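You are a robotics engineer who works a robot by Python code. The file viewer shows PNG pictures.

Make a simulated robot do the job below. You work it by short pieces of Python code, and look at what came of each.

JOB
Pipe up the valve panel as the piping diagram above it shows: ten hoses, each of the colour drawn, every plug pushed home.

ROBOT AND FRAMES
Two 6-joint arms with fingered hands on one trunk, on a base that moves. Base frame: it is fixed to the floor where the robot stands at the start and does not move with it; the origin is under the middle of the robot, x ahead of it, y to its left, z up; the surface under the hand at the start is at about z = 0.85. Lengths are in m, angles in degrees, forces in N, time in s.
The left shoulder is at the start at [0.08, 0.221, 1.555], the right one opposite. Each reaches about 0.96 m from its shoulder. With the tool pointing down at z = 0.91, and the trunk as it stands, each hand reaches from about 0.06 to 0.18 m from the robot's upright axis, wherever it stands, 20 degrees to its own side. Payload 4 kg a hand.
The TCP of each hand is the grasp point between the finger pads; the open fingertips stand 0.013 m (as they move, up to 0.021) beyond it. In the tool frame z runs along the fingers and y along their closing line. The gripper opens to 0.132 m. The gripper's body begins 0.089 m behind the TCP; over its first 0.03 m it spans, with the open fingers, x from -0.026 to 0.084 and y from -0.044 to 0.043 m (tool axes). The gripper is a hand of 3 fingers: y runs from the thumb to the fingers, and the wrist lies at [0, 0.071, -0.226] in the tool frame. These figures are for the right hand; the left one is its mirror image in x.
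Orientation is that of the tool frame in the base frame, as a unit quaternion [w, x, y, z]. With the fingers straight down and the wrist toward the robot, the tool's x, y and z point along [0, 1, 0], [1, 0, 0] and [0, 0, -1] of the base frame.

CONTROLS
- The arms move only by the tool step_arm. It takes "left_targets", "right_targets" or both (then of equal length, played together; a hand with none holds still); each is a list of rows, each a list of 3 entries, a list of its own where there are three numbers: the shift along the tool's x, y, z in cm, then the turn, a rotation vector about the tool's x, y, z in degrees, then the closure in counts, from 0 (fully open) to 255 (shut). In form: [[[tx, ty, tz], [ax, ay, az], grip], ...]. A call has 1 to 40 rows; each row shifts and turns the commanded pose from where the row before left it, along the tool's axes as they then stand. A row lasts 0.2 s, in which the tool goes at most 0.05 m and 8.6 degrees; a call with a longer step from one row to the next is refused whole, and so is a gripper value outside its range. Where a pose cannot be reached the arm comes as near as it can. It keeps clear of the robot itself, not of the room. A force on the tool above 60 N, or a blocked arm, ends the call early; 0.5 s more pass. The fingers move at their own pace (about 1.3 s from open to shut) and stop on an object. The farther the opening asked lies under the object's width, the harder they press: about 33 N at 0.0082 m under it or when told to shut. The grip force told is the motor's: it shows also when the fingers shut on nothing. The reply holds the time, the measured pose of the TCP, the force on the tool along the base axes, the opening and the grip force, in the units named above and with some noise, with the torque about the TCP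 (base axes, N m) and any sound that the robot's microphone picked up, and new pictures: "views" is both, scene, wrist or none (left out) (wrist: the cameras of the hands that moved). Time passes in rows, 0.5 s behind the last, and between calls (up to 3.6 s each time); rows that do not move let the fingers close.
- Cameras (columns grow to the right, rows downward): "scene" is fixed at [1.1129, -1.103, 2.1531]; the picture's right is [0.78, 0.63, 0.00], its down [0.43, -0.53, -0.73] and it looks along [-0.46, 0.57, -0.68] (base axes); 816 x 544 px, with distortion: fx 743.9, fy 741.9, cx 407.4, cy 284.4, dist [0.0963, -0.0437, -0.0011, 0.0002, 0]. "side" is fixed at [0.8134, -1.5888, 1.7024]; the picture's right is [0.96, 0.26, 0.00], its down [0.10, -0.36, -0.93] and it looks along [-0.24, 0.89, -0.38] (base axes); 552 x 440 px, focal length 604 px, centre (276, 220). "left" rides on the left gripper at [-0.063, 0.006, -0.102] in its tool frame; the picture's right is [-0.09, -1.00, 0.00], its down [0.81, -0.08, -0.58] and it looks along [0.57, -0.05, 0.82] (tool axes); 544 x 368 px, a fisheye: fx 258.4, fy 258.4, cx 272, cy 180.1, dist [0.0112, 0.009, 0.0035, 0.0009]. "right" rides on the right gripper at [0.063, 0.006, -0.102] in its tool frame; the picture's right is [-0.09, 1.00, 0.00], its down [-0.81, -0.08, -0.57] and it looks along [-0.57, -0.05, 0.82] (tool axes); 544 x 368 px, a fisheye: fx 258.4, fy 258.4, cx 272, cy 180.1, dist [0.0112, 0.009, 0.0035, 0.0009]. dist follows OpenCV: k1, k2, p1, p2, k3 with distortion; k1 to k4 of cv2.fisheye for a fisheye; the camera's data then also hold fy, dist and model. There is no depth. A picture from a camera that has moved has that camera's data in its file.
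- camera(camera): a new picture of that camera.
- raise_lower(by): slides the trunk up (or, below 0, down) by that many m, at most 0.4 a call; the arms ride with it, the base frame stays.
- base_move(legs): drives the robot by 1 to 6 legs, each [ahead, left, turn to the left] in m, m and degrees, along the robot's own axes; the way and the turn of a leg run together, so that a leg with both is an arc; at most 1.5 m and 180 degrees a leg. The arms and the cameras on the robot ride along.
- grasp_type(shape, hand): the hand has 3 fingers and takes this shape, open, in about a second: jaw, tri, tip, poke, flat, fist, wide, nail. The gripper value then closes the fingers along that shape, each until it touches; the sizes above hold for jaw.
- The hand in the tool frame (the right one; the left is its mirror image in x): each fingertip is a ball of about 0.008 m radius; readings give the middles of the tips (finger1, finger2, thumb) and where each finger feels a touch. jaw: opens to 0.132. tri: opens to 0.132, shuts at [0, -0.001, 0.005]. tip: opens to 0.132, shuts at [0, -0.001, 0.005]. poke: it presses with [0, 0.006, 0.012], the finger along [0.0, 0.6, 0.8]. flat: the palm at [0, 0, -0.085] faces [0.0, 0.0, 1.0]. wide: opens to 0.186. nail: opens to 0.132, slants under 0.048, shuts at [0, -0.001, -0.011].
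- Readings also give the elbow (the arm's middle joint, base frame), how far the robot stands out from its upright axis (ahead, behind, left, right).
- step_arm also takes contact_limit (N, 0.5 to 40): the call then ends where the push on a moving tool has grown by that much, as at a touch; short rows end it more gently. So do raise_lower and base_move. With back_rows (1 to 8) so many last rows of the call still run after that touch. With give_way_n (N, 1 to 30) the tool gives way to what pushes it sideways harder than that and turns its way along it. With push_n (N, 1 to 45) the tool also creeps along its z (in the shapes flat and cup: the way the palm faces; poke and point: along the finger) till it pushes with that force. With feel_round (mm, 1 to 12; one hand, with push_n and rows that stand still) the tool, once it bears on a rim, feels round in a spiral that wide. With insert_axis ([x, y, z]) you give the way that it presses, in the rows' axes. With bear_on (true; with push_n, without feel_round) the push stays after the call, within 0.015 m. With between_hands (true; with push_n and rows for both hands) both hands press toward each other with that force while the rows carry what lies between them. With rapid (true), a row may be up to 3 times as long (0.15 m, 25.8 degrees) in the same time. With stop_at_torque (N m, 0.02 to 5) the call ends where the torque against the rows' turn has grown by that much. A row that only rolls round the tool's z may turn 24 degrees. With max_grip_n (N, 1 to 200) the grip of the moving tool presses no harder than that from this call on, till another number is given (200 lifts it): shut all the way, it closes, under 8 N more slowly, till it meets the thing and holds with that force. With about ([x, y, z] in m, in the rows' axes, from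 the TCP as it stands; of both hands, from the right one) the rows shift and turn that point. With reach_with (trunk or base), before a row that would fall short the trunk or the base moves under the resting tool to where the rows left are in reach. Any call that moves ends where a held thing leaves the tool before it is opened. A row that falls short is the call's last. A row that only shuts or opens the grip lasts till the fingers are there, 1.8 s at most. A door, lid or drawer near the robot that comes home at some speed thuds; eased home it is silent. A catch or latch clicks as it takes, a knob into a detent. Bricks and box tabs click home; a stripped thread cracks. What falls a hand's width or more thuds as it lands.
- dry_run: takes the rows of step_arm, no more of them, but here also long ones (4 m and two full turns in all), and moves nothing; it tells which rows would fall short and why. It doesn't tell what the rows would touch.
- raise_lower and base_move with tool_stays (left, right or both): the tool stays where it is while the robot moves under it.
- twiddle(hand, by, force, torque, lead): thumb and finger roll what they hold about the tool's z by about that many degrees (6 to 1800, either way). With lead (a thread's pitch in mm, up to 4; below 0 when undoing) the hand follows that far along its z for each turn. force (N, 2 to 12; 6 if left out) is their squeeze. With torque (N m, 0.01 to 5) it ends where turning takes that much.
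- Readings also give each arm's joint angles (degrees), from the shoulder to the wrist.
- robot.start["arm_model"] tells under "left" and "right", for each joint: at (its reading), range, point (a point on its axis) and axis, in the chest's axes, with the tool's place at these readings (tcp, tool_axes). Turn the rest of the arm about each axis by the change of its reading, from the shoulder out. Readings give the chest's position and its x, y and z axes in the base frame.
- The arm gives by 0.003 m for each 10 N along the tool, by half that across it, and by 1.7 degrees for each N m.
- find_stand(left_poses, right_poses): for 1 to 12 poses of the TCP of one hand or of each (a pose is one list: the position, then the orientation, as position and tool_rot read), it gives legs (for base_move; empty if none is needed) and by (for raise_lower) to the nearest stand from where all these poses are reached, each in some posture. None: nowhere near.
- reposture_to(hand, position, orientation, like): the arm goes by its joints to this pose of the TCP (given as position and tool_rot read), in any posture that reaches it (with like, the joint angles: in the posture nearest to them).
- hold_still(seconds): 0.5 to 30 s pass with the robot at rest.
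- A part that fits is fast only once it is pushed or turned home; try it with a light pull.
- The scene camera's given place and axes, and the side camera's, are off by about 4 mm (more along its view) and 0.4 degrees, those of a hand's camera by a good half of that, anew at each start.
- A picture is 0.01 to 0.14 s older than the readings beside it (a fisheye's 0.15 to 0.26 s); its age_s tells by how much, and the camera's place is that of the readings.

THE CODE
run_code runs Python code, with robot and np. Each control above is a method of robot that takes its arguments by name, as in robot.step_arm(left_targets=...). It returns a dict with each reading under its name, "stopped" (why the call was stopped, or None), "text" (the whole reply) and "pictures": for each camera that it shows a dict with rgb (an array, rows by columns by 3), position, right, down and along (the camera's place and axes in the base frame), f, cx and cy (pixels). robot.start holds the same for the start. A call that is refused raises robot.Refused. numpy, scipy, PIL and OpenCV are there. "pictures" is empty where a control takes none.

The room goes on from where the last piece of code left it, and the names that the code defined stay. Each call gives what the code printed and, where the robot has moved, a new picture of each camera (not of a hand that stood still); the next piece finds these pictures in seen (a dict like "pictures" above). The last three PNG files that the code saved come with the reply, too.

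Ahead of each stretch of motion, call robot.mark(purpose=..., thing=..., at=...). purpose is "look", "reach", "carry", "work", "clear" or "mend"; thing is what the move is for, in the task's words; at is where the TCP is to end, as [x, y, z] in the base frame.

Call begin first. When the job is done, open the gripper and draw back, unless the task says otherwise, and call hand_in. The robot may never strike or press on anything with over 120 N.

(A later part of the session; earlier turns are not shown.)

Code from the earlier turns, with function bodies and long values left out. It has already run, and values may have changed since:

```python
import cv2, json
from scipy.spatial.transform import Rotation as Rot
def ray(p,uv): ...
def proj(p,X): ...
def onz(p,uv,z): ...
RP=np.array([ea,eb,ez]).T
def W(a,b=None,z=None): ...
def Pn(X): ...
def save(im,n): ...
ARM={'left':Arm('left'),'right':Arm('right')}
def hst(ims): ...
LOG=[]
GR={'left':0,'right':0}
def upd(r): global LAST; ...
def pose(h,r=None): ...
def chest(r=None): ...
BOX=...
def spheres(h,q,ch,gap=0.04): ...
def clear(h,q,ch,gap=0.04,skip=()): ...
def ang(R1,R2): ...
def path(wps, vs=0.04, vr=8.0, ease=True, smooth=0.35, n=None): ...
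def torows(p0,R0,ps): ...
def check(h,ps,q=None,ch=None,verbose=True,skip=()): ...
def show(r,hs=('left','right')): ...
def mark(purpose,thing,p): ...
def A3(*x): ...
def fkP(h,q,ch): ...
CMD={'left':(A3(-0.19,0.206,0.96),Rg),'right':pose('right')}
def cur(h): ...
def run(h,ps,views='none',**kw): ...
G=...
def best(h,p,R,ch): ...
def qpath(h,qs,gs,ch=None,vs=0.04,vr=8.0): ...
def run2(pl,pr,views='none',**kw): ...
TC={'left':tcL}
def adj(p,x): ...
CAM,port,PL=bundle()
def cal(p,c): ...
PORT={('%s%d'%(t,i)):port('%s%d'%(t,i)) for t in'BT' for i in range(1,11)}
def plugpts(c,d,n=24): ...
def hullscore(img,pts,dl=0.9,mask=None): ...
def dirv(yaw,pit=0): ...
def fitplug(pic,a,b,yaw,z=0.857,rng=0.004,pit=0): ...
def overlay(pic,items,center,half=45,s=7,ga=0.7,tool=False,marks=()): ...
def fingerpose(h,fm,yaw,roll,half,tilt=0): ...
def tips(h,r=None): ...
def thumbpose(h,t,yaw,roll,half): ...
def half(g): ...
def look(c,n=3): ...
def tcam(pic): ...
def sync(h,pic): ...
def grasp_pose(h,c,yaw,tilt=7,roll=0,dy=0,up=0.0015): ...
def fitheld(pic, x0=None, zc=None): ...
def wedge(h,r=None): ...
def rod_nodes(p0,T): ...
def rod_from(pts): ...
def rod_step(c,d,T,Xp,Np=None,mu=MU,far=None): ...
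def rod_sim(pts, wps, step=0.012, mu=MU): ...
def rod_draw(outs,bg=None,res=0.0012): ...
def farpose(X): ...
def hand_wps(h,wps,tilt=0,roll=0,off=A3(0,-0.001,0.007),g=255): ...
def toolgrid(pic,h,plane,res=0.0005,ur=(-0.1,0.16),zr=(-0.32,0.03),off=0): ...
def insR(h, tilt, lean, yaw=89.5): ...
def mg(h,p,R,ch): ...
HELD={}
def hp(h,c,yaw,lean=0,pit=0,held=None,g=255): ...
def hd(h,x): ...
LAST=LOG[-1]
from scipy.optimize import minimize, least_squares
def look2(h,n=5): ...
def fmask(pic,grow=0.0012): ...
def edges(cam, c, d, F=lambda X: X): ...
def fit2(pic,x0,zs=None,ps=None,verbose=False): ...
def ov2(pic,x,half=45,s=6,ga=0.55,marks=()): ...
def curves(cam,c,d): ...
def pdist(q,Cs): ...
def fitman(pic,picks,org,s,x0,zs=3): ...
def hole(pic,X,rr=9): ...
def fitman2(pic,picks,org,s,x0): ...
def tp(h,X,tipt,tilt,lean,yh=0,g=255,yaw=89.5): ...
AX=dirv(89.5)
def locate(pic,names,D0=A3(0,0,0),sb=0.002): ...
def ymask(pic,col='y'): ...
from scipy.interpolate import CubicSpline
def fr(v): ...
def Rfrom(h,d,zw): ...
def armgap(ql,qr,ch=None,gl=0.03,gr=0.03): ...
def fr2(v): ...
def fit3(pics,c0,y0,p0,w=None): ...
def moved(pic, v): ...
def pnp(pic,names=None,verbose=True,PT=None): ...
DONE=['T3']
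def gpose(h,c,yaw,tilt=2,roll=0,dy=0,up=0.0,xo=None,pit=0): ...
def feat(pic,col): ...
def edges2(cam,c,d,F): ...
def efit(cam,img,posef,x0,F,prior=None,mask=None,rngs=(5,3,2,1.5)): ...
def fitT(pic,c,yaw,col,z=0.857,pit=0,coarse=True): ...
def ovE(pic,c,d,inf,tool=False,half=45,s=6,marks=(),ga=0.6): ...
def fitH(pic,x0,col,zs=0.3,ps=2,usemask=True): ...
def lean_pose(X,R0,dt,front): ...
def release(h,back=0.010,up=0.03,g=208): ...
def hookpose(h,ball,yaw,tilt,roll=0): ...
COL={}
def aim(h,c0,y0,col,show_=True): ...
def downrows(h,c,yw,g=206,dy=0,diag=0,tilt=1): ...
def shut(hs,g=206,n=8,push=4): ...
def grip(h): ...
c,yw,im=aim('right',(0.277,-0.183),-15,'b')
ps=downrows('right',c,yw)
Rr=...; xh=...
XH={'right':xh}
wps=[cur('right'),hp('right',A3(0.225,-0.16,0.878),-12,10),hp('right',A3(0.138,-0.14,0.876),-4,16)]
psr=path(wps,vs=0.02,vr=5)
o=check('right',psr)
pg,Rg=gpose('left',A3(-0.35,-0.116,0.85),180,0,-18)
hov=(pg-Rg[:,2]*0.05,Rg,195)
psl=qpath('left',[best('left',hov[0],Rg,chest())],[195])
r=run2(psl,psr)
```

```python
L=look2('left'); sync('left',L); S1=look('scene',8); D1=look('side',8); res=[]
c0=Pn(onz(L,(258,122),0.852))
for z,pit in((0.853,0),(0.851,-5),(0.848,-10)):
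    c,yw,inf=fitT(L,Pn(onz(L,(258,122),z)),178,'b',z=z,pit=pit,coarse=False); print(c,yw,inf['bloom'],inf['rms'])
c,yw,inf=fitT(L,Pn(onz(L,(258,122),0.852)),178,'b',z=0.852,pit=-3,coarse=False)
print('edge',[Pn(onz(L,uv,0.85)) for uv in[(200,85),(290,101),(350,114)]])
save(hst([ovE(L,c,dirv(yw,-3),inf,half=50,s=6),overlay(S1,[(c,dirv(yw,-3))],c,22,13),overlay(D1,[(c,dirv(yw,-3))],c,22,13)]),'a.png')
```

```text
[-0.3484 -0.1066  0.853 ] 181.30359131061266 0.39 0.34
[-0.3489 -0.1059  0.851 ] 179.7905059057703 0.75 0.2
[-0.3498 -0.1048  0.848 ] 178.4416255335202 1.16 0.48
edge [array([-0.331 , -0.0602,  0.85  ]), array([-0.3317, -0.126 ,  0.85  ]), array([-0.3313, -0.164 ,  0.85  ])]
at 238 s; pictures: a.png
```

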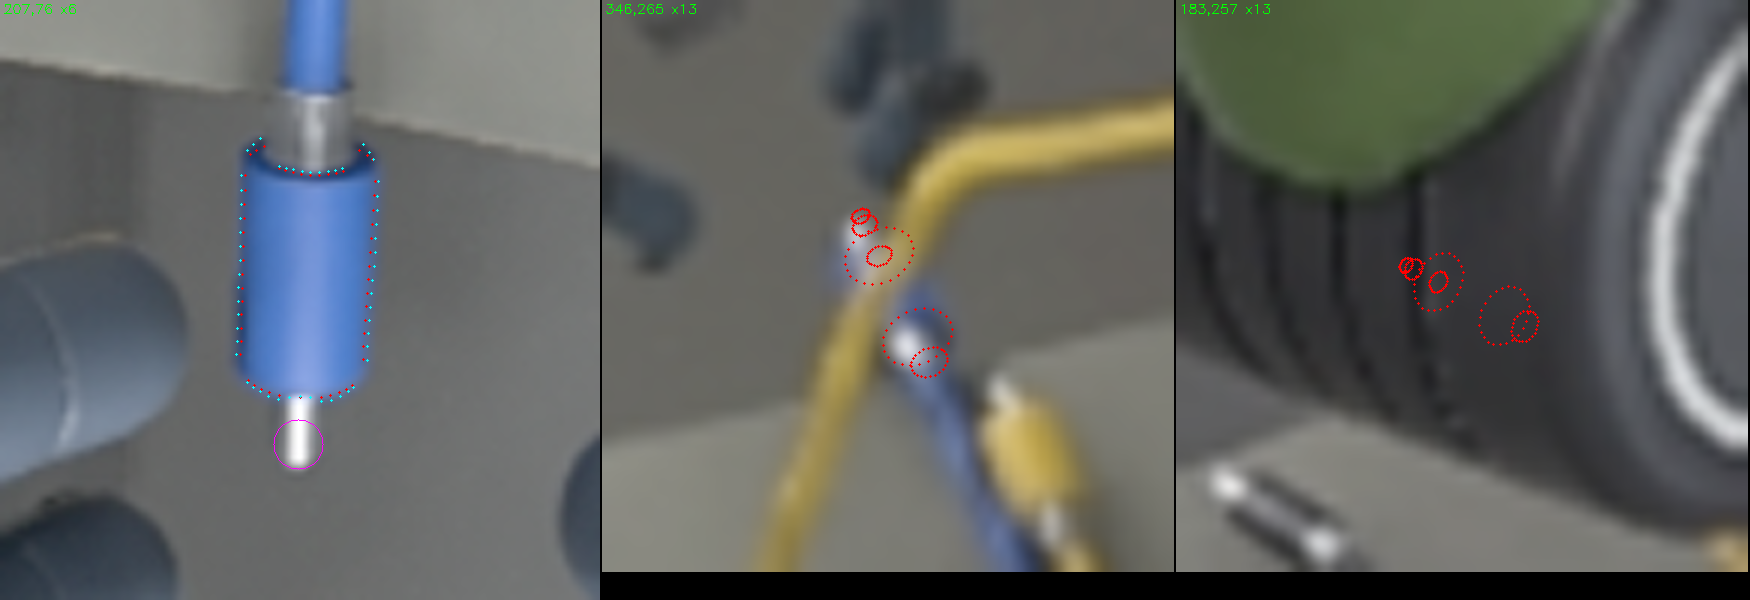

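```python
pr,R0=CMD['right']; cn=c+A3(-0.013,0.0005,-0.002)
pg,Rg=gpose('left',cn,180,3,-16,pit=-6); hov=(pg-Rg[:,2]*0.018,Rg,200)
psl=path([cur('left'),hov],vs=0.012); psr=path([cur('right'),(pr+A3(-0.013,0,0),R0,255)],vs=0.005,n=len(psl))
ol=check('left',psl); orr=check('right',psr)
mark('reach','blue hose, left plug',hov[0]); r=run2(psl,psr); show(r)
```

```text
left n 6 ikerr 0.0000 margin 12.5@0 [  15.   11.   70.   -6. -103.  -15.] maxstep 5 clear 0.055 wrist-topblk@5 end [ 16.  20.  53.  -4. -97. -17.]
right n 6 ikerr 0.0000 margin 12.1@0 [ -11.   10.   69.    4. -103.   12.] maxstep 2 clear 0.041 wrist-topports@5 end [ -13.   11.   68.    4. -103.   13.]
left p [-0.3558 -0.112   0.8719] F [-0.5174  0.6183  0.8   ] M [-0.0138  0.003   0.01  ] gap 0.0286 gf 0.0 q [ 16.6  18.5  55.4  -3.9 -97.8 -16.5]
right p [ 0.1177 -0.1418  0.8843] F [ 0.721  -0.0112  0.9   ] M [ 0.0054 -0.0084  0.02  ] gap 0.0096 gf 5.4 q [ -13.     9.8   69.6    4.2 -102.9   13.7]
t 239.6 chest [-0.0067 -0.6342  1.5842] {'stopped': None, 'right_touch': [[0.0087, 0.007, 0.0054], [-0.0099, 0.0062, 0.0055], [-0.001, -0.0067, 0.005]], "left joints allow a turn about the tool's z of": [140.0, -190.0], "right joints allow a turn about the tool's z of": [150.0, -180.0]}
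at 240 s; pictures: scene, right, left, side
```

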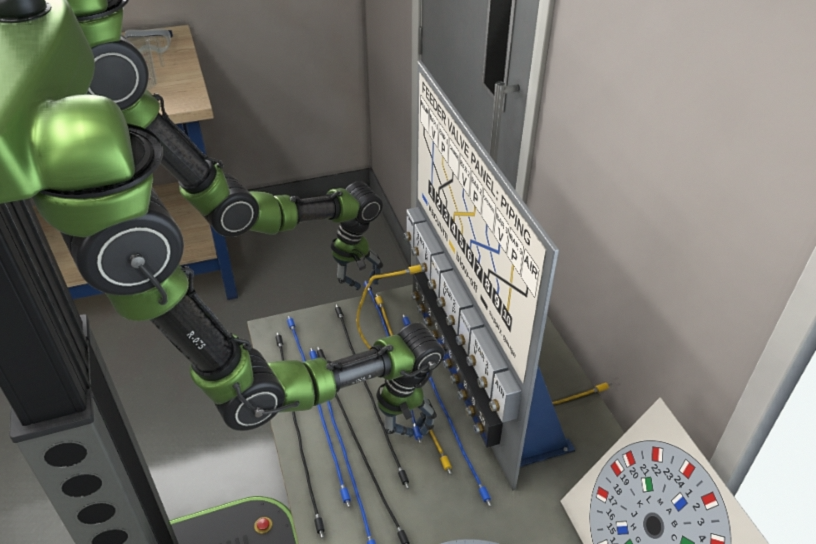

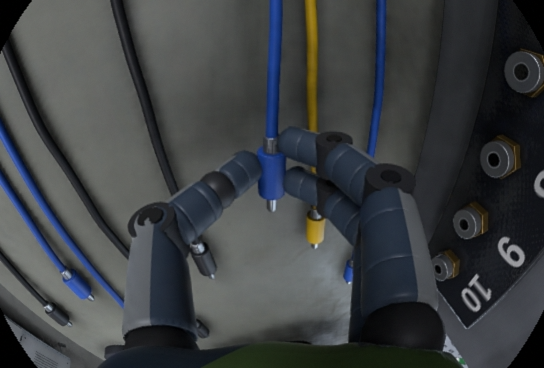

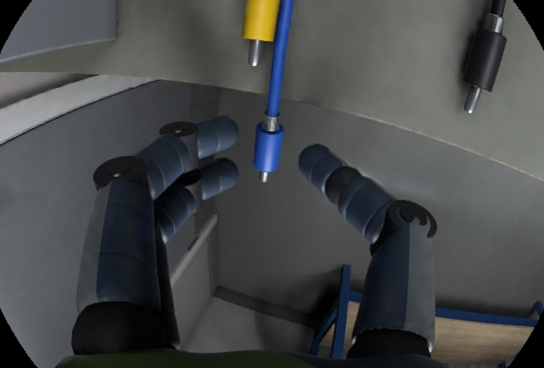

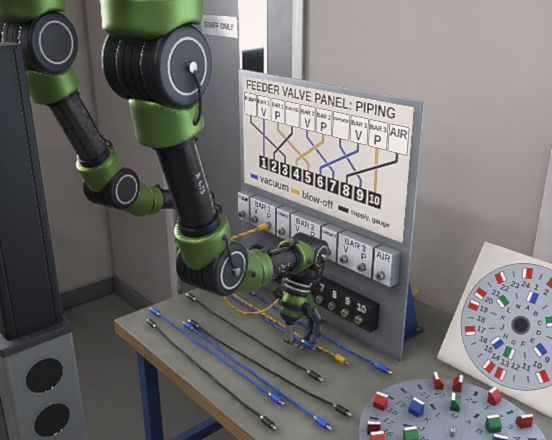

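```python
L=look2('left'); sync('left',L); S1=look('scene',12); pt,Rt=L['tcp']
def fitA(pic,c0,y0,p0,col,zs=0.3,ps=1):
    m=cv2.GaussianBlur(fmask(pic,0.0005).astype(np.float32),(0,0),0.7)
    x,inf=efit(pic,feat(pic,col),lambda x:(x[:3]/1000,dirv(x[3],x[4])),np.r_[c0*1000,y0,p0],W,prior=lambda x:[(x[2]-c0[2]*1000)/zs,(x[4]-p0)/ps],mask=m,rngs=(7,5,3,2,1.5))
    return x[:3]/1000,x[3],x[4],inf
for z in(0.852,0.850,0.848,0.846):
    c0=Pn(onz(L,proj(L,W(cn)),z)); c,yw,pit,inf=fitA(L,c0,180,-6,'b',ps=8); print(c,round(yw,1),round(pit,1),inf['bloom'],inf['rms'],np.round(Rt.T@(c-pt)*1000,1))
c,yw,pit,inf=fitA(L,Pn(onz(L,proj(L,W(cn)),0.850)),180,-6,'b',ps=8)
save(hst([ovE(L,c,dirv(yw,pit),inf,half=60,s=6),overlay(S1,[(c,dirv(yw,pit))],c,22,15,marks=[pt+Rt@t for t in L['tips']])]),'a.png')
```

```text
[-0.3569 -0.1058  0.852 ] 177.4 -11.3 0.19 0.17 [ 3.4  0.4 21.6]
[-0.3579 -0.1054  0.85  ] 177.4 -10.9 0.41 0.17 [ 4.5  0.3 23.5]
[-0.3589 -0.1049  0.8481] 177.5 -10.6 0.62 0.2 [ 5.6  0.2 25.5]
[-0.3599 -0.1044  0.8461] 177.6 -10.2 0.82 0.24 [ 6.7  0.2 27.5]
at 240 s; pictures: a.png
```

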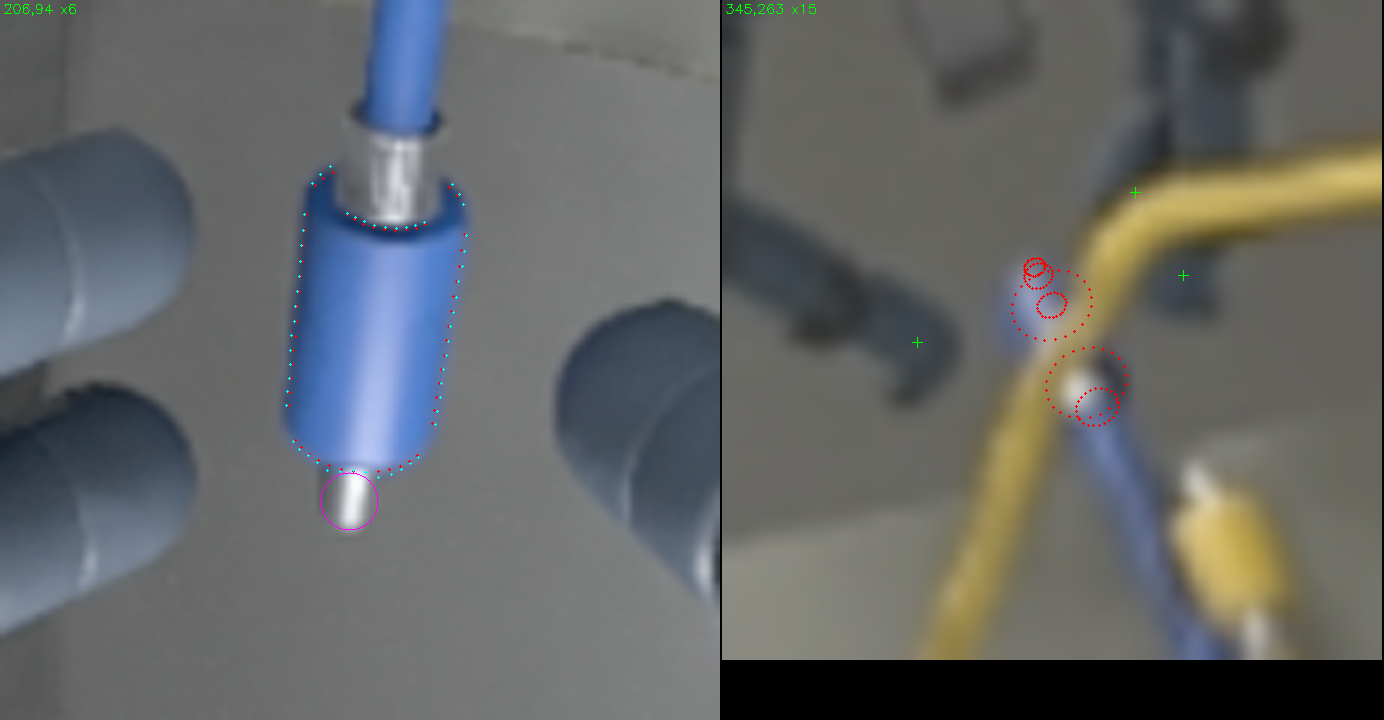

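```python
c,yw,pit,inf=fitA(L,Pn(onz(L,proj(L,W(cn)),0.8487)),178,-10,'b',ps=8)
pg,Rg=gpose('left',c,yw,3.5,-16,pit=-10,up=-0.0003)
ps=path([cur('left'),(pg,Rg,206)],vs=0.008); o=check('left',ps)
mark('reach','blue hose, left plug',pg); r=run('left',ps+[(pg,Rg,206)],contact_limit=4); show(r,['left'])
if not r['stopped']:
    r=upd(robot.step_arm(left_targets=[[[0,0,0],[0,0,0],255]],max_grip_n=9)); GR['left']=255; grip('left')
L=look2('left'); sync('left',L); xh,inf=fitH(L,[6,0,4.5,0,3.5],'b'); print(xh,inf['bloom'],inf['rms'])
save(ovE(L,*hd('left',xh),inf,True,half=60,s=6),'a.png')
```

```text
left n 5 ikerr 0.0000 margin 18.0@0 [ 16.  20.  53.  -4. -97. -17.] maxstep 4 clear 0.053 wrist-topblk@0 end [ 18.  24.  44.  -2. -92. -21.]
left p [-0.3539 -0.1064  0.8543] F [-0.7752  0.0953  0.3   ] M [-0.0138  0.003   0.02  ] gap 0.0252 gf 0.1 q [ 17.9  22.9  44.9  -2.4 -92.5 -21.1]
t 241.3 chest [-0.0067 -0.6344  1.5842] {'stopped': None, 'right_touch': [[0.0094, 0.0073, 0.0054], [-0.0105, 0.0056, 0.0056], [-0.0013, -0.0073, 0.0051]], "left joints allow a turn about the tool's z of": [140.0, -190.0]}
left gap 0.0081 gf 8.8 touch [[-0.01, 0.006, 0.0051], [0.0109, 0.0072, 0.0051], [0.0, -0.0068, 0.0048]] [-1, -5, 12]
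[ 7.7847 -0.5975  4.4276 -2.5699  3.5796] 0.74 0.28
at 243 s; pictures: scene, left, side, a.png
```

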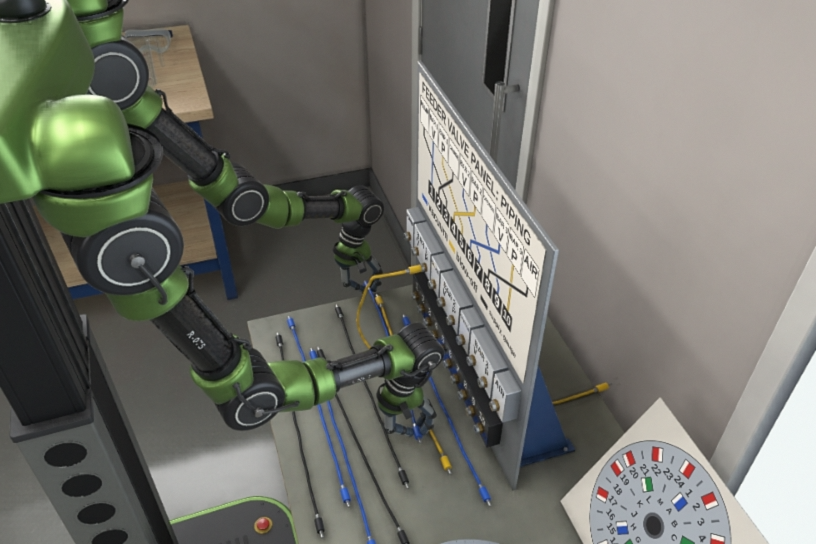

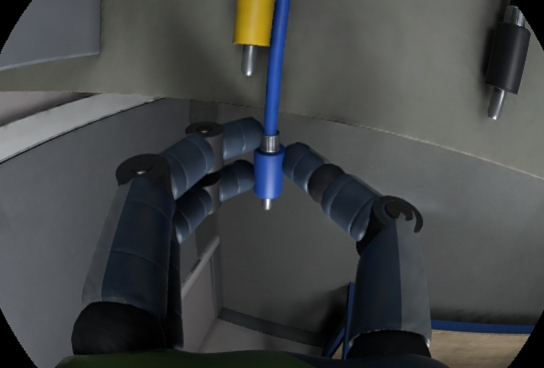

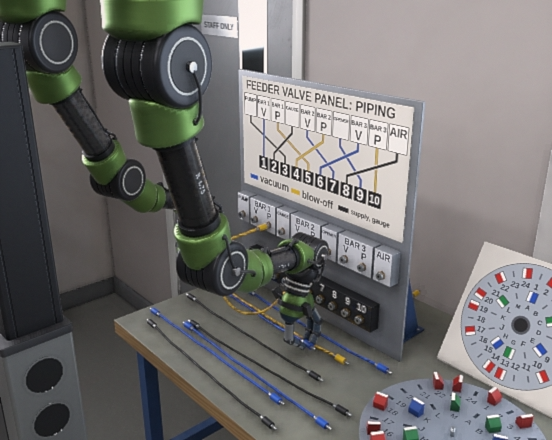

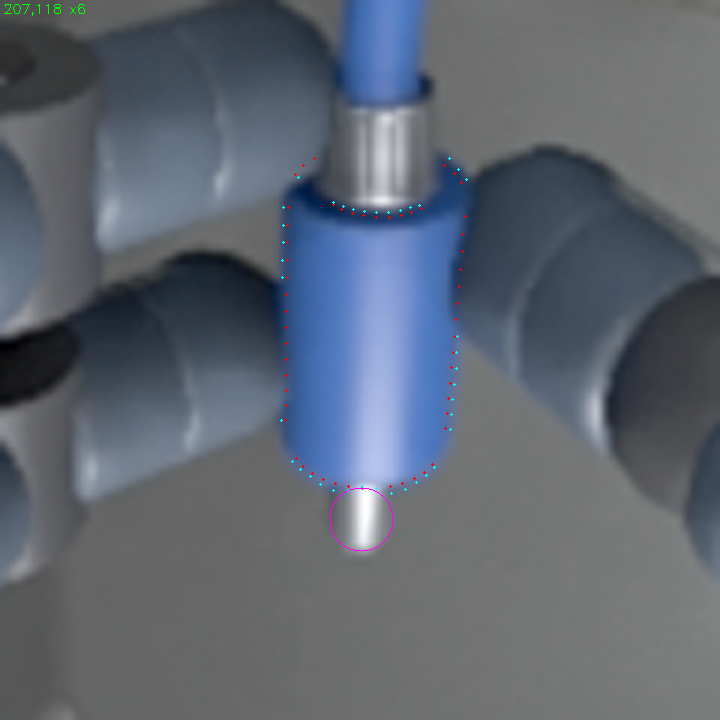

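```python
HELD['left']=hd('left',[7.2,-0.55,3.6,-2.6,3.7]); XH['left']=np.array([7.2,-0.55,3.6,-2.6,3.7]); COL['left']='b'
tc=tcam(L)
def onx(tc,uv,x): d=ray(tc,uv); return tc['position']+d*(x-tc['position'][0])/d[0]
im=cv2.resize(G(L['rgb'],0.5),None,fx=2.5,fy=2.5,interpolation=cv2.INTER_CUBIC)
for xx,ys,col in((0,np.arange(-0.07,0.0,0.01),(255,0,0)),(-0.012,np.arange(0.01,0.075,0.01),(0,255,0))):
    for y in ys:
        for z in np.arange(-0.07,0.021,0.01):
            q=(proj(tc,A3(xx,y,z))+.5)*2.5; cv2.circle(im,(int(q[0]),int(q[1])),2 if abs(z)>1e-6 else 4,col,-1)
save(im,'a.png')
print('thumb DIP',onx(tc,(325,182),0),'PIP',onx(tc,(400,210),-0.009),'finger DIP',onx(tc,(204,129),-0.021),'PIP',onx(tc,(141,169),-0.022))
```

```text
thumb DIP [ 0.     -0.0249 -0.0128] PIP [-0.009  -0.0471 -0.0399] finger DIP [-0.021   0.0265 -0.0138] PIP [-0.022   0.0386 -0.0453]
at 243 s; pictures: a.png
```

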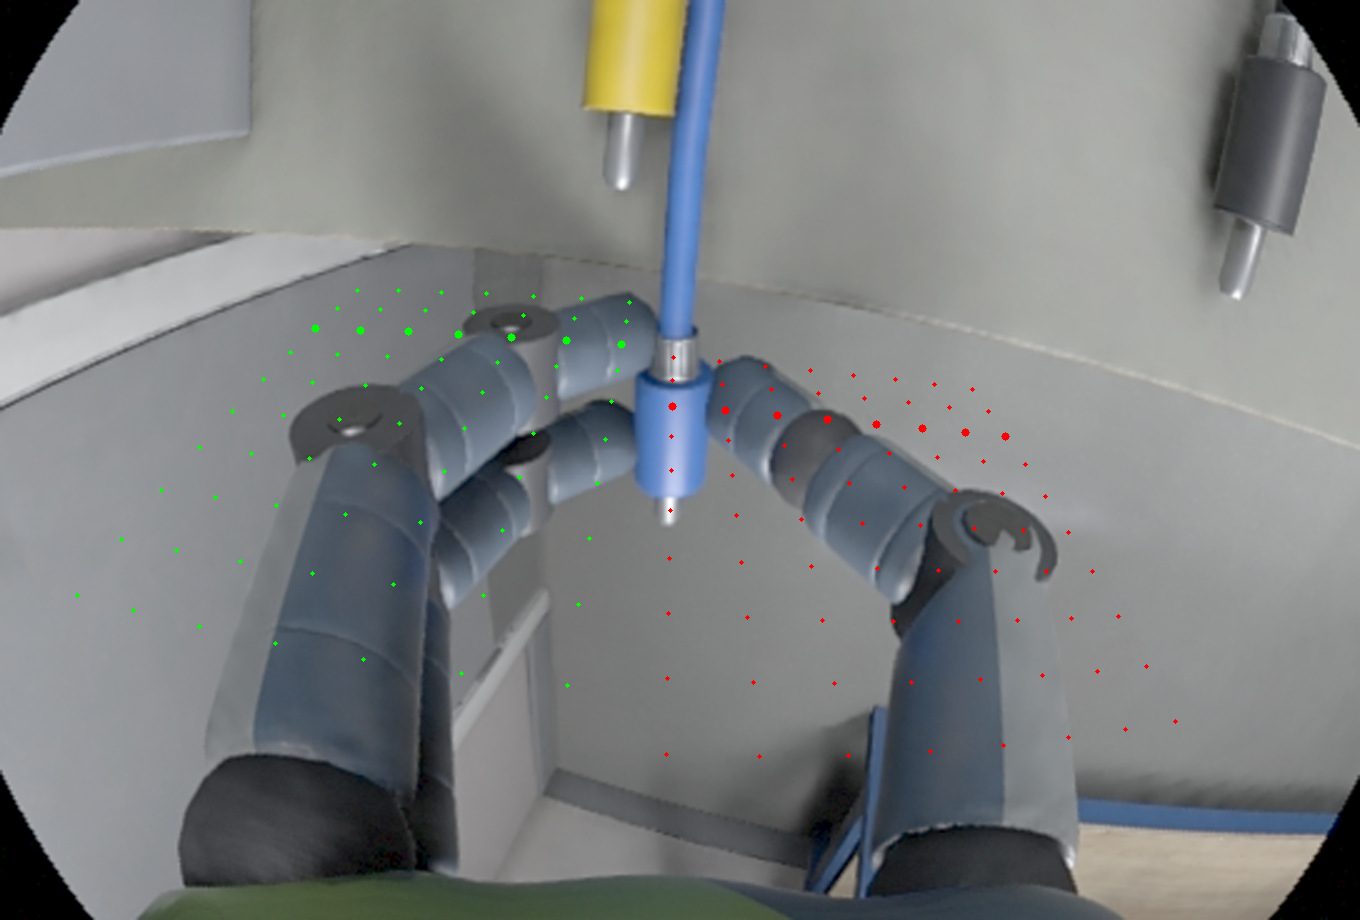

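```python
_sph0=spheres
def spheres(h,q,ch,gap=0.04):
    S,N=_sph0(h,q,ch,gap); keep=[i for i,n in enumerate(N) if n not in('finger','tip','hand')]; S=list(S[keep]); N=[N[i] for i in keep]
    t,R=fkP(h,q,ch); sx=1 if h=='right' else -1; e=max(0,gap/2-0.005)
    def add(x,y,z,r,n): S.append(np.r_[t+R@A3(sx*x,y,z),r]); N.append(n)
    for y in(-0.017,0,0.017):
        for z in(-0.1,-0.113,-0.126): add(0,y,z,0.028,'hand')
    for x,pts in((0,[(-0.013-e,0.004),(-0.027-0.8*e,-0.012),(-0.047-0.4*e,-0.04),(-0.033,-0.089)]),(0.012,None),(-0.012,None)):
        pts=np.array(pts or [(0.012+e,0.005),(0.0265+0.8*e,-0.014),(0.039+0.5*e,-0.045),(0.03,-0.089)])
        add(x,*pts[0],0.008,'tip')
        for i,rr in((0,0.009),(1,0.0095),(2,0.011)):
            for u in(0.33,0.67,1): add(x,*(pts[i]+(pts[i+1]-pts[i])*u),rr,'finger')
    return np.array(S),N
BOX['topblk']=([-0.28,-0.0325,1.055],[0.276,0,1.137]); BOX['botblk']=([-0.226,-0.0325,0.913],[0.216,0,0.985])
for k in('topports','botports'): BOX.pop(k,None)
BN=list(BOX); BLO=np.array([BOX[k][0] for k in BN],float); BHI=np.array([BOX[k][1] for k in BN],float)
LOOPS={}
def clear(h,q,ch,gap=0.04,skip=()):
    S,N=spheres(h,q,ch,gap); N=np.array(N)
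    d=np.linalg.norm(np.maximum(0,np.maximum(BLO[None]-S[:,None,:3],S[:,None,:3]-BHI[None])),axis=2)-S[:,3:4]; names=list(BN)
    d[np.isin(N,('tip','finger')),BN.index('table')]=9
    cols=[]
    for k,P in PORT.items():
        rho=np.hypot(S[:,0]-P[0],S[:,2]-P[2]); cyl=lambda r,b:np.hypot(np.maximum(0,rho-r),np.maximum(0,b-S[:,1]))-S[:,3]
        x=cyl(0.0085,P[1])
        if k in DONE: x=np.minimum(x,np.minimum(cyl(0.0073,P[1]-0.026),cyl(0.0045,P[1]-0.036)))
        cols.append(x); names.append(k)
    d=np.c_[d,np.array(cols).T]
    for j,b in enumerate(names):
        if b in skip: d[:,j]=9
    for s in skip:
        if isinstance(s,tuple) and s[1] in names: d[N==s[0],names.index(s[1])]=9
    i,j=np.unravel_index(d.argmin(),d.shape); return round(float(d[i,j]),4),str(N[i]),names[j]
def loopgap(h,Q,gap=0.014):
    best=(9,)
    for i,q in enumerate(Q):
        S,N=spheres(h,q,chest(),gap)
        for k,P in LOOPS.items():
            d=np.linalg.norm(S[:,None,:3]-P[None],axis=2)-S[:,3:4]-0.003; a_,b_=np.unravel_index(d.argmin(),d.shape)
            if d[a_,b_]<best[0]: best=(round(float(d[a_,b_]),3),N[a_],k,i,np.round(P[b_],3))
    return best
def homeclear(h,port,xh,tilt,lean,gap=0.01):
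    cc,dd=hd(h,xh); w=tp(h,PORT[port]+0.013*AX,cc+0.026*dd,tilt,lean,xh[3]); q=best(h,w[0],w[1],chest())
    return (None,) if q is None else (int(ARM[h].margin(q)),clear(h,q,chest(),gap,skip=(port,('tip','topblk'),('tip','botblk'))))
for ln in(0,3,6,9):
    print(ln,[homeclear('left','B6',XH['left'],tl,ln) for tl in(5,6.5,8)],homeclear('left','B6',XH['left'],6.5,ln,0.019))
for ln in(10,20,30): print(ln,[homeclear('right','T8',XH['right'],tl,ln) for tl in(1,3)])
S1=look('scene',8); D1=look('side',8)
save(hst([cv2.resize(G(S1['rgb'][240:400,320:480],0.8),None,fx=5,fy=5,interpolation=cv2.INTER_CUBIC),cv2.resize(G(D1['rgb'][200:360,180:340],0.8),None,fx=5,fy=5,interpolation=cv2.INTER_CUBIC)]),'a.png')
```

```text
0 [(25, (-0.0017, 'flange', 'T6')), (25, (0.0021, 'flange', 'T6')), (25, (0.0049, 'finger', 'B5'))] (25, (0.0021, 'flange', 'T6'))
3 [(25, (-0.0016, 'flange', 'T6')), (25, (0.0022, 'flange', 'T6')), (25, (0.0036, 'finger', 'B5'))] (25, (0.0012, 'finger', 'B5'))
6 [(25, (-0.0006, 'flange', 'T6')), (25, (0.0027, 'finger', 'B5')), (26, (0.0023, 'finger', 'B5'))] (25, (-0.0003, 'finger', 'B5'))
9 [(26, (0.0017, 'flange', 'T6')), (26, (0.0015, 'finger', 'B5')), (27, (0.0011, 'finger', 'B5'))] (26, (-0.0018, 'finger', 'B5'))
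10 [(6, (0.0109, 'finger', 'topblk')), (7, (0.0112, 'finger', 'topblk'))]
20 [(7, (0.0109, 'finger', 'topblk')), (8, (0.0112, 'finger', 'topblk'))]
30 [(9, (0.0086, 'finger', 'T9')), (10, (0.0096, 'finger', 'T9'))]
at 243 s; pictures: a.png
```

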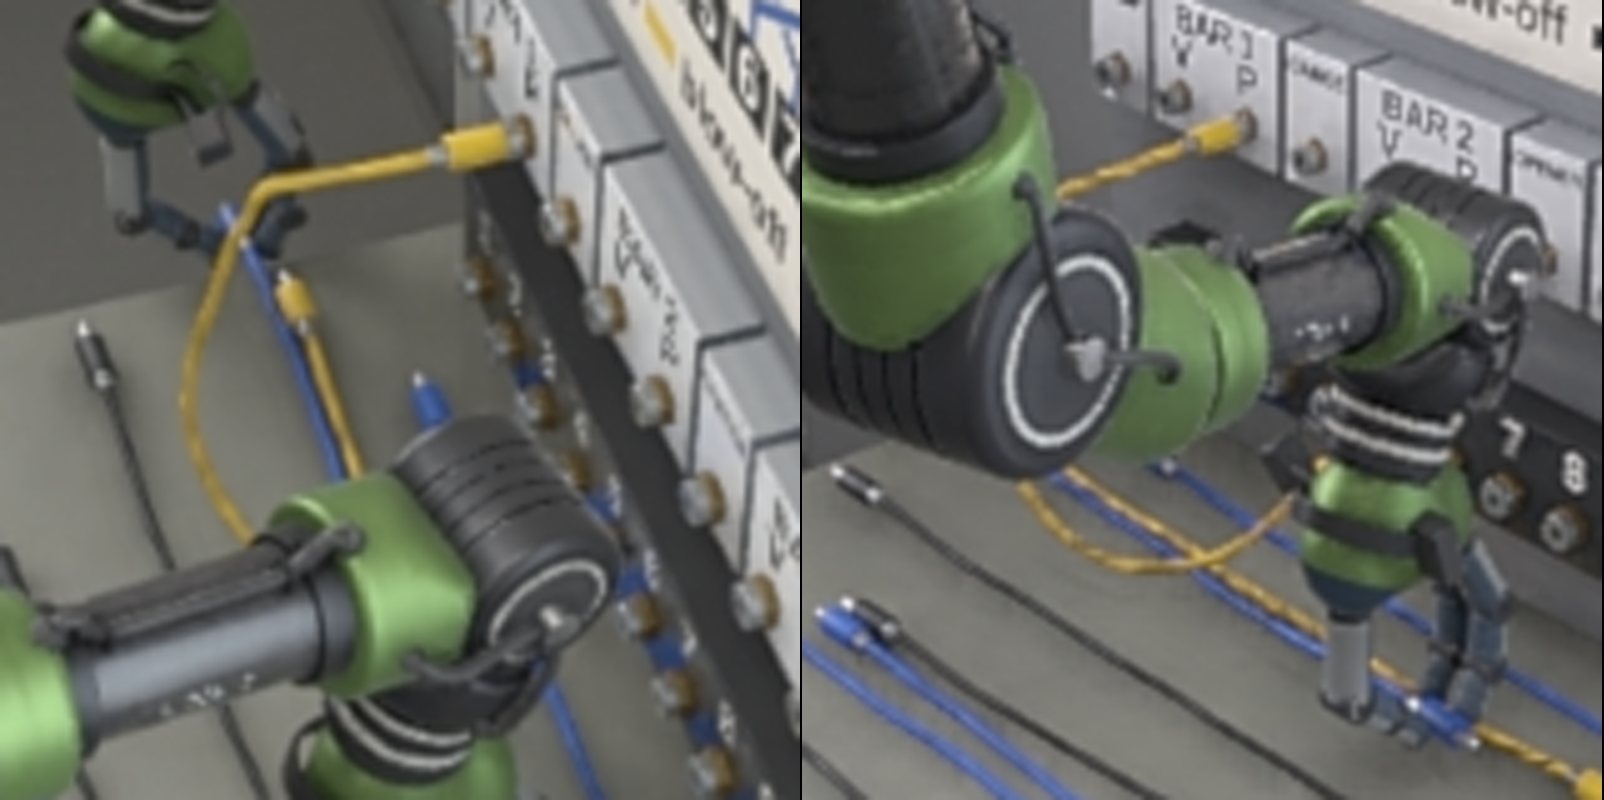

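```python
def fitloop(pa,pb,obs,n=9):
    A=PORT[pa]-0.034*AX; B=PORT[pb]-0.034*AX; u=np.linspace(0,1,n); th=u*np.pi
    C0=A+(B-A)*((1-np.cos(th))/2)[:,None]-AX*(0.17*np.sin(th)**0.8)[:,None]
    def P_(v): return CubicSpline(u,np.vstack([A,v.reshape(-1,3),B]))(np.linspace(0,1,90))
    def f(v):
        P=P_(v); seg=np.linalg.norm(np.diff(P,axis=0),axis=1); out=[]
        for pic,pp in obs: uv=[proj(pic,W(P))]; out+=[pdist(np.array(q,float),uv) for q in pp]
        return np.r_[out,(seg.sum()-0.441)/0.004,(seg-seg.mean())/0.002,np.diff(P[::6],2,axis=0).ravel()/0.012]
    o=least_squares(f,C0[1:-1].ravel(),x_scale=0.01,max_nfev=40); return P_(o.x),np.round(o.fun[:sum(len(p) for _,p in obs)],1)
sp=[(407,271),(390,274),(372,278),(363,298),(357,320),(360,338),(372,353),(390,361),(408,359),(425,353)]
dp=[(np.array(q)-[802,0]+.5)/5-.5+[180,200] for q in[(1170,152),(1120,172),(1065,190),(1025,490),(1060,535),(1110,562),(1160,568),(1220,555),(1280,515)]]+[(226,250),(220,275)]
LOOPS['h3'],rs=fitloop('T3','B5',[(S1,sp),(D1,dp)]); print(rs); print(np.round(LOOPS['h3'][::8],3))
B6=PORT['B6']; cc,dd=HELD['left']; tipL=cc+0.026*dd
goal=tp('left',B6-0.012*AX,tipL,4.5,3,XH['left'][3])
WL=[cur('left'),hp('left',A3(-0.35,-0.135,0.885),178,16,-4),hp('left',A3(-0.30,-0.29,0.90),176,20),hp('left',A3(-0.13,-0.315,0.955),135,18),hp('left',A3(0.02,-0.24,0.96),98,8),hp('left',A3(0.02,-0.13,0.94),90,4,1),goal]
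WR=[cur('right'),hp('right',A3(0.128,-0.16,0.89),-2,16),hp('right',A3(0.176,-0.29,0.90),3,20),hp('right',A3(0.30,-0.29,0.97),25,20),hp('right',A3(0.36,-0.22,1.01),48,18),hp('right',A3(0.33,-0.17,1.03),60,18),hp('right',A3(0.31,-0.14,1.04),66,18)]
def path2(WL,WR,vs=0.035,vr=7):
    from scipy.interpolate import PchipInterpolator
    Lk=[max(max(np.linalg.norm(w[i+1][0]-w[i][0])/vs,ang(w[i][1],w[i+1][1])/vr) for w in(WL,WR)) for i in range(len(WL)-1)]; s=np.r_[0,np.cumsum(np.maximum(Lk,0.5))]
    n=int(np.ceil(s[-1]*1.12))+2; v=np.ones(n); v[0]=.35;v[1]=.75;v[-1]=.3;v[-2]=.7; tt=np.cumsum(v)/v.sum()*s[-1]; out=[]
    for w in(WL,WR):
        q=Rot.from_matrix([x[1] for x in w]).as_quat()
        for i in range(1,len(q)):
            if q[i]@q[i-1]<0: q[i]*=-1
        f=PchipInterpolator(s,np.c_[[x[0] for x in w],q,[x[2] for x in w]]); X=f(np.minimum(tt,s[-1]))
        out.append([(x[:3],Rot.from_quat(x[3:7]).as_matrix(),x[7]) for x in X])
    return out
def check2(psl,psr,held=True,skip=()):
    ol=check('left',psl,skip=skip); orr=check('right',psr,skip=skip); n=max(len(psl),len(psr)); gq=lambda o,i:o['Q'][min(i,len(o['Q'])-1)]
    print('arms',min((armgap(gq(ol,i),gq(orr,i)),i) for i in range(n)),'loops',loopgap('left',ol['Q']),loopgap('right',orr['Q']))
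    if held:
        D=[np.linalg.norm((a[0]+a[1]@HELD['left'][0])-(b[0]+b[1]@HELD['right'][0])) for a,b in zip(psl,psr)]; print('span',np.round(D[::3],3),'max %.3f'%max(D))
    for ps,h in((psl,'left'),(psr,'right')):
        rows=torows(*CMD[h],ps); print(h,'row max %.1f cm %.1f deg'%(max(np.linalg.norm(r[0]) for r in rows),max(np.linalg.norm(r[1]) for r in rows)),end='; ')
    print(); return ol,orr
psl,psr=path2(WL,WR); ol,orr=check2(psl,psr)
```

```text
[-1.8 -0.6  0.4 -0.2  0.1  0.1 -0.2 -0.3 -0.8  3.1 -0.2 -0.4  1.5 -0.1  0.2  0.3  0.2  0.7  0.6 -1.1  0.6]
[[-0.145 -0.075  1.074]
 [-0.159 -0.108  1.064]
 [-0.177 -0.132  1.047]
 [-0.186 -0.15   1.019]
 [-0.18  -0.166  0.979]
 [-0.169 -0.181  0.943]
 [-0.151 -0.186  0.908]
 [-0.126 -0.174  0.879]
 [-0.097 -0.149  0.865]
 [-0.072 -0.12   0.872]
 [-0.05  -0.094  0.896]
 [-0.03  -0.077  0.929]]
left n 27 ikerr 0.0000 margin -1.5@17 [ -43.   -5.  100.  -19. -117.  -31.] maxstep 12 clear 0.009 finger-B5@26 end [-35.  30.  47. -34. -94. -55.]
right n 27 ikerr 0.0000 margin 6.9@12 [  13.  -19.  112.  -14. -108.  -38.] maxstep 10 clear 0.037 finger-dial@18 end [  14.    6.  102.  -23. -107.  -90.]
arms ((np.float64(0.14), 'wrist', 'finger'), 26) loops (0.011, 'finger', 'h3', 26, array([-0.028, -0.076,  0.933])) (0.108, 'cam', 'h3', 0, array([-0.028, -0.076,  0.933]))
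span [0.485 0.475 0.477 0.469 0.447 0.408 0.357 0.34  0.322] max 0.485
left row max 3.7 cm 7.8 deg; right row max 3.4 cm 3.9 deg;
at 243 s; pictures: none, as the robot has not moved
```

```python
def epi(picA,ptsA,picB,ptsB):
    out=[]; ptsB=np.array(ptsB,float)
    for q in ptsA:
        d=ray(picA,q); t=np.linspace(0.9,1.8,901); X=picA['position']+t[:,None]*d; uv=proj(picB,X); e=np.array([abs(pdist(u,[ptsB])) for u in uv[::2]]); Xp=Pn(X[::2])
        ok=[i for i in range(1,len(e)-1) if e[i]<=e[i-1] and e[i]<e[i+1] and e[i]<1.5 and 0.85<Xp[i,2]<1.12]
        out.append([np.round(Xp[i],3) for i in ok])
    return out
dcur=[(253.5,230),(243,234),(232,238),(226,250),(220,275),(221,288),(224.6,298),(231.6,307),(241.6,312.4),(251.6,313.6),(263.6,311),(275.6,303),(286,294)]
for q,o in zip(sp,epi(S1,sp,D1,dcur)): print(q,o)
```

```text
(407, 271) []
(390, 274) [array([-0.155, -0.106,  1.066])]
(372, 278) [array([-0.159, -0.146,  1.062])]
(363, 298) [array([-0.177, -0.164,  0.991])]
(357, 320) [array([-0.162, -0.184,  0.941])]
(360, 338) [array([-0.143, -0.185,  0.901])]
(372, 353) [array([-0.116, -0.165,  0.871])]
(390, 361) [array([-0.086, -0.132,  0.864])]
(408, 359) [array([-0.072, -0.093,  0.871])]
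(425, 353) [array([-0.052, -0.06 ,  0.901])]
at 243 s; pictures: none, as the robot has not moved
```

```python
def campic(h,p,R):
    t=adj(TC[h],CAM[h]); q=dict(t); Rw=RP@R; q['position']=W(p)+Rw@t['position']
    for k in('right','down','along'): q[k]=Rw@t[k]
    return q
rl=[r for r in LOG if abs(r.get('clock',0)-218.0)<0.05][0]; Cq=campic('right',*pose('right',rl))
print(proj(S1,W(PORT['B5']-0.034*AX)),proj(D1,W(PORT['B5']-0.034*AX)),proj(Cq,W(PORT['B5']-0.034*AX)))
def fitloop(pa,pb,obs,n=12,wts=None,C0=None):
    A=PORT[pa]-0.034*AX; B=PORT[pb]-0.034*AX; u=np.linspace(0,1,n); th=u*np.pi
    if C0 is None: C0=A+(B-A)*((1-np.cos(th))/2)[:,None]-AX*(0.17*np.sin(th).clip(0)**0.8)[:,None]
    def P_(v): return CubicSpline(u,np.vstack([A,v.reshape(-1,3),B]))(np.linspace(0,1,67))
    def f(v):
        P=P_(v); seg=np.linalg.norm(np.diff(P,axis=0),axis=1); out=[]
        for (pic,pp),w in zip(obs,wts or [1]*9): uv=[proj(pic,W(P))]; out+=[w*abs(pdist(np.array(q,float),uv)) for q in pp]
        E=np.vstack([A+AX*0.04,P[::6],B+AX*0.04])
        return np.r_[out,(seg.sum()-0.441)/0.004,(seg-seg.mean())/0.002,np.diff(E,2,axis=0).ravel()/0.012]
    o=least_squares(f,C0[1:-1].ravel(),x_scale=0.01,max_nfev=60,loss='soft_l1'); return P_(o.x),np.round(o.fun[:sum(len(p) for _,p in obs)],1)
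LOOPS['h3'],rs=fitloop('T3','B5',[(S1,sp[1:-1]),(D1,dp),(Cq,[(287,95),(300,62),(315,35),(335,14),(355,0)])],wts=[1,1,0.3]); print(rs); print(np.round(LOOPS['h3'][::6],3))
```

```text
[421.9132 352.9598] [284.834  291.1575] [274.7681 129.4581]
[0.2 0.1 0.4 0.1 0.1 0.3 0.5 0.7 0.2 0.2 0.9 0.1 0.1 0.1 0.1 0.5 1.2 0.1 0.5 0.  0.1 0.  0.1 1. ]
[[-0.145 -0.075  1.074]
 [-0.159 -0.111  1.064]
 [-0.175 -0.141  1.046]
 [-0.175 -0.159  1.01 ]
 [-0.172 -0.175  0.972]
 [-0.162 -0.185  0.935]
 [-0.144 -0.184  0.899]
 [-0.121 -0.167  0.871]
 [-0.096 -0.139  0.861]
 [-0.068 -0.115  0.875]
 [-0.046 -0.095  0.903]
 [-0.028 -0.076  0.933]]
at 243 s; pictures: none, as the robot has not moved
```

```python
WL=[cur('left'),hp('left',A3(-0.352,-0.125,0.878),178,16,-5),hp('left',A3(-0.335,-0.185,0.89),178,18,-2),hp('left',A3(-0.30,-0.285,0.925),174,26),hp('left',A3(-0.13,-0.30,0.95),132,26),hp('left',A3(0.02,-0.22,0.95),98,18),hp('left',A3(0.02,-0.13,0.937),90,5,1),goal]
WR=[cur('right'),hp('right',A3(0.126,-0.148,0.88),-2,16),hp('right',A3(0.143,-0.19,0.89),0,18),hp('right',A3(0.176,-0.285,0.925),5,24),hp('right',A3(0.29,-0.28,0.98),27,22),hp('right',A3(0.35,-0.21,1.02),50,18),hp('right',A3(0.33,-0.16,1.04),62,18),hp('right',A3(0.31,-0.14,1.05),68,18)]
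psl,psr=path2(WL,WR); ol,orr=check2(psl,psr)
if min(ol['margin'],orr['margin'])>1:
    k=[i for i,p in enumerate(psl) if p[0][1]<-0.27][0]+1; print(k)
    mark('carry','blue hose, out from under the yellow loop',psl[k-1][0])
    r=run2(psl[:k],psr[:k]); show(r); grip('left'); grip('right')
```

```text
left n 26 ikerr 0.0000 margin 9.9@18 [ -39.   -3.   96.  -16. -105.  -39.] maxstep 11 clear 0.009 finger-B5@25 end [-35.  30.  47. -34. -94. -55.]
right n 26 ikerr 0.0000 margin 6.4@17 [  23.  -10.  113.  -21. -109.  -72.] maxstep 9 clear 0.046 wrist-T8@0 end [  14.    6.  103.  -23. -108.  -93.]
arms ((np.float64(0.138), 'wrist', 'finger'), 25) loops (0.011, 'finger', 'h3', 25, array([-0.028, -0.076,  0.933])) (0.105, 'cam', 'h3', 0, array([-0.028, -0.076,  0.933]))
span [0.484 0.478 0.477 0.467 0.441 0.401 0.347 0.334 0.323] max 0.484
left row max 3.7 cm 7.6 deg; right row max 3.7 cm 4.3 deg; 
7
left p [-0.303  -0.277   0.9223] F [ 0.7995 -0.3175 -0.2   ] M [ 0.0084  0.0054 -0.01  ] gap 0.0081 gf 8.3 q [ 13.2 -18.1 104.3  -8.7 -99.  -19.1]
right p [ 0.1587 -0.2828  0.924 ] F [-0.396  -0.4931  0.5   ] M [-0.0108  0.0168  0.    ] gap 0.0096 gf 5.4 q [ -12.9  -18.6  105.3   -0.1 -103.6    6.4]
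t 245.5 chest [-0.0067 -0.6378  1.5856] {'stopped': None, 'left_touch': [[-0.0097, 0.0058, 0.0052], [0.0111, 0.0055, 0.0051], [0.0001, -0.0068, 0.0038]], 'right_touch': [[0.0095, 0.007, 0.0053], [-0.0114, 0.006, 0.0042], [-0.0011, -0.0076, 0.0051]], "left joints allow a turn about the tool's z of": [140.0, -130.0], "right joints allow a turn about the tool's z of": [160.0, -180.0]}
left gap 0.0081 gf 8.3 touch [[-0.0097, 0.0058, 0.0052], [0.0111, 0.0055, 0.0051], [0.0001, -0.0068, 0.0038]] [0, -3, 3]
right gap 0.0096 gf 5.4 touch [[0.0095, 0.007, 0.0053], [-0.0114, 0.006, 0.0042], [-0.0011, -0.0076, 0.0051]] [9, -5, 11]
at 246 s; pictures: scene, right, left, side
```

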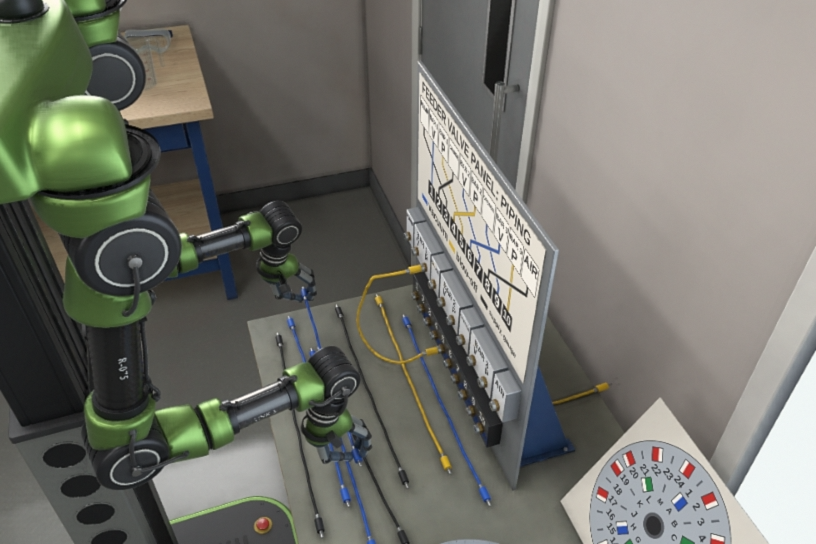

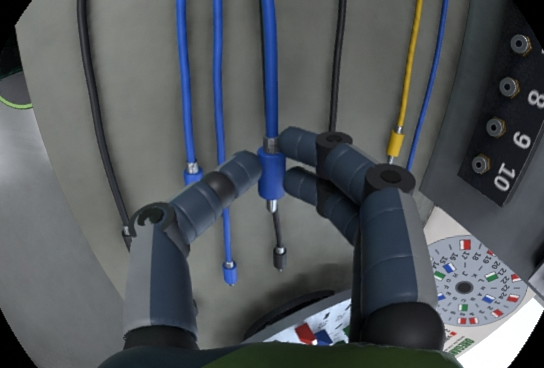

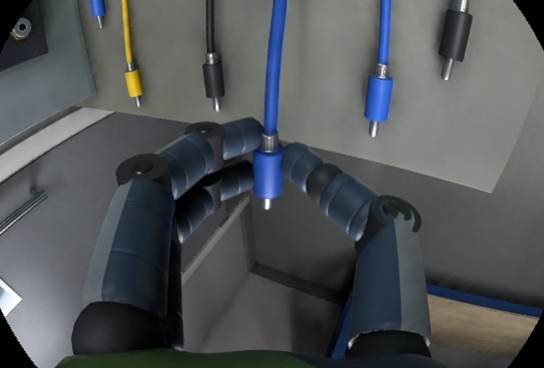

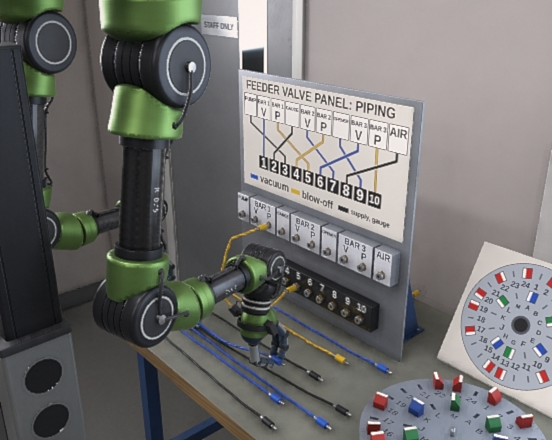

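```python
WL=[cur('left'),hp('left',A3(-0.25,-0.30,0.975),165,32),hp('left',A3(-0.11,-0.29,1.0),132,28),hp('left',A3(0.015,-0.20,0.975),100,18),hp('left',A3(0.02,-0.125,0.94),90,5,1),goal]
WR=[cur('right'),hp('right',A3(0.215,-0.29,0.98),10,30),hp('right',A3(0.33,-0.27,1.04),22,26),hp('right',A3(0.395,-0.20,1.08),35,24),hp('right',A3(0.37,-0.16,1.08),42,22),hp('right',A3(0.35,-0.14,1.08),48,22)]
psl,psr=path2(WL,WR); ol,orr=check2(psl,psr)
if min(ol['margin'],orr['margin'])>0.5:
    mark('carry','blue hose, plug to port 6',psl[-1][0])
    r=run2(psl,psr); show(r); grip('left'); grip('right')
```

```text
left n 20 ikerr 0.0000 margin 4.4@11 [ -35.   -9.  108.  -14. -111.  -34.] maxstep 12 clear 0.009 finger-B5@19 end [-34.  31.  45. -33. -93. -54.]
right n 20 ikerr 0.0000 margin -3.0@13 [  31.    0.  114.  -17. -118.  -75.] maxstep 9 clear 0.083 finger-dial@9 end [  21.    8.  105.  -20. -116.  -80.]
arms ((np.float64(0.174), 'wrist', 'finger'), 19) loops (0.011, 'finger', 'h3', 19, array([-0.028, -0.076,  0.933])) (0.248, 'finger', 'h3', 0, array([-0.028, -0.076,  0.933]))
span [0.476 0.464 0.455 0.435 0.403 0.389 0.371] max 0.476
left row max 3.3 cm 6.9 deg; right row max 2.8 cm 3.3 deg;
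at 246 s; pictures: none, as the robot has not moved
```

```python
WR=[cur('right'),hp('right',A3(0.215,-0.29,0.98),10,32),hp('right',A3(0.33,-0.27,1.035),24,34,4),hp('right',A3(0.395,-0.20,1.065),40,34,8),hp('right',A3(0.37,-0.16,1.065),48,32,8),hp('right',A3(0.35,-0.14,1.065),54,30,6)]
psl,psr=path2(WL,WR); ol,orr=check2(psl,psr)
if min(ol['margin'],orr['margin'])>0.5:
    mark('carry','blue hose, plug to port 6',psl[-1][0])
    r=run2(psl,psr); show(r); grip('left'); grip('right')
```

```text
left n 20 ikerr 0.0000 margin 4.4@11 [ -35.   -9.  108.  -14. -111.  -34.] maxstep 12 clear 0.009 finger-B5@19 end [-34.  31.  45. -33. -93. -54.]
right n 20 ikerr 0.0000 margin 11.3@19 [  25.    3.  108.  -12. -104.  -85.] maxstep 9 clear 0.072 finger-dial@10 end [  25.    3.  108.  -12. -104.  -85.]
arms ((np.float64(0.181), 'wrist', 'finger'), 19) loops (0.011, 'finger', 'h3', 19, array([-0.028, -0.076,  0.933])) (0.248, 'finger', 'h3', 0, array([-0.028, -0.076,  0.933]))
span [0.476 0.464 0.454 0.435 0.401 0.384 0.366] max 0.476
left row max 3.3 cm 6.9 deg; right row max 2.8 cm 3.8 deg; 
left p [-0.167  -0.3023  0.998 ] F [-0.1625  0.2522  0.4   ] M [ 0.0271 -0.042   0.01  ] gap 0.0081 gf 9.0 q [ -13.2  -26.9  122.4   -7.4 -102.8  -20.9]
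right p [ 0.2722 -0.2909  1.0218] F [ 0.4987 -0.0355 -0.3   ] M [0.0114 0.0192 0.    ] gap 0.0002 gf 5.6 q [  19.   -26.7  125.7   -7.7 -101.2  -40.4]
t 247.7 chest [-0.0056 -0.639   1.5844] {'stopped': 'stopped in row 9 (right hand): the held thing left the tool; the commanded pose is now the measured one', 'left_touch': [[-0.0096, 0.0066, 0.0048], [0.011, 0.006, 0.0052], [0.0004, -0.0072, 0.0044]], 'right hand out of reach, approached as far as the arm can': "row 8 (row 8: the arm would meet the robot's body; short by 0.024 m and 3.0 degrees)", "left joints allow a turn about the tool's z of": [140.0, -100.0], "right joints allow a turn about the tool's z of": [0.0, -90.0], 'heard': 'thud', 'stopped in row 9 (right hand)': 'the held thing left the tool; the commanded pose is now the measured one'}
left gap 0.0081 gf 9.0 touch [[-0.0096, 0.0066, 0.0048], [0.011, 0.006, 0.0052], [0.0004, -0.0072, 0.0044]] [-4, -3, 9]
right gap 0.0002 gf 5.6 touch None [None, None, None]
at 248 s; pictures: scene, right, left, side
```

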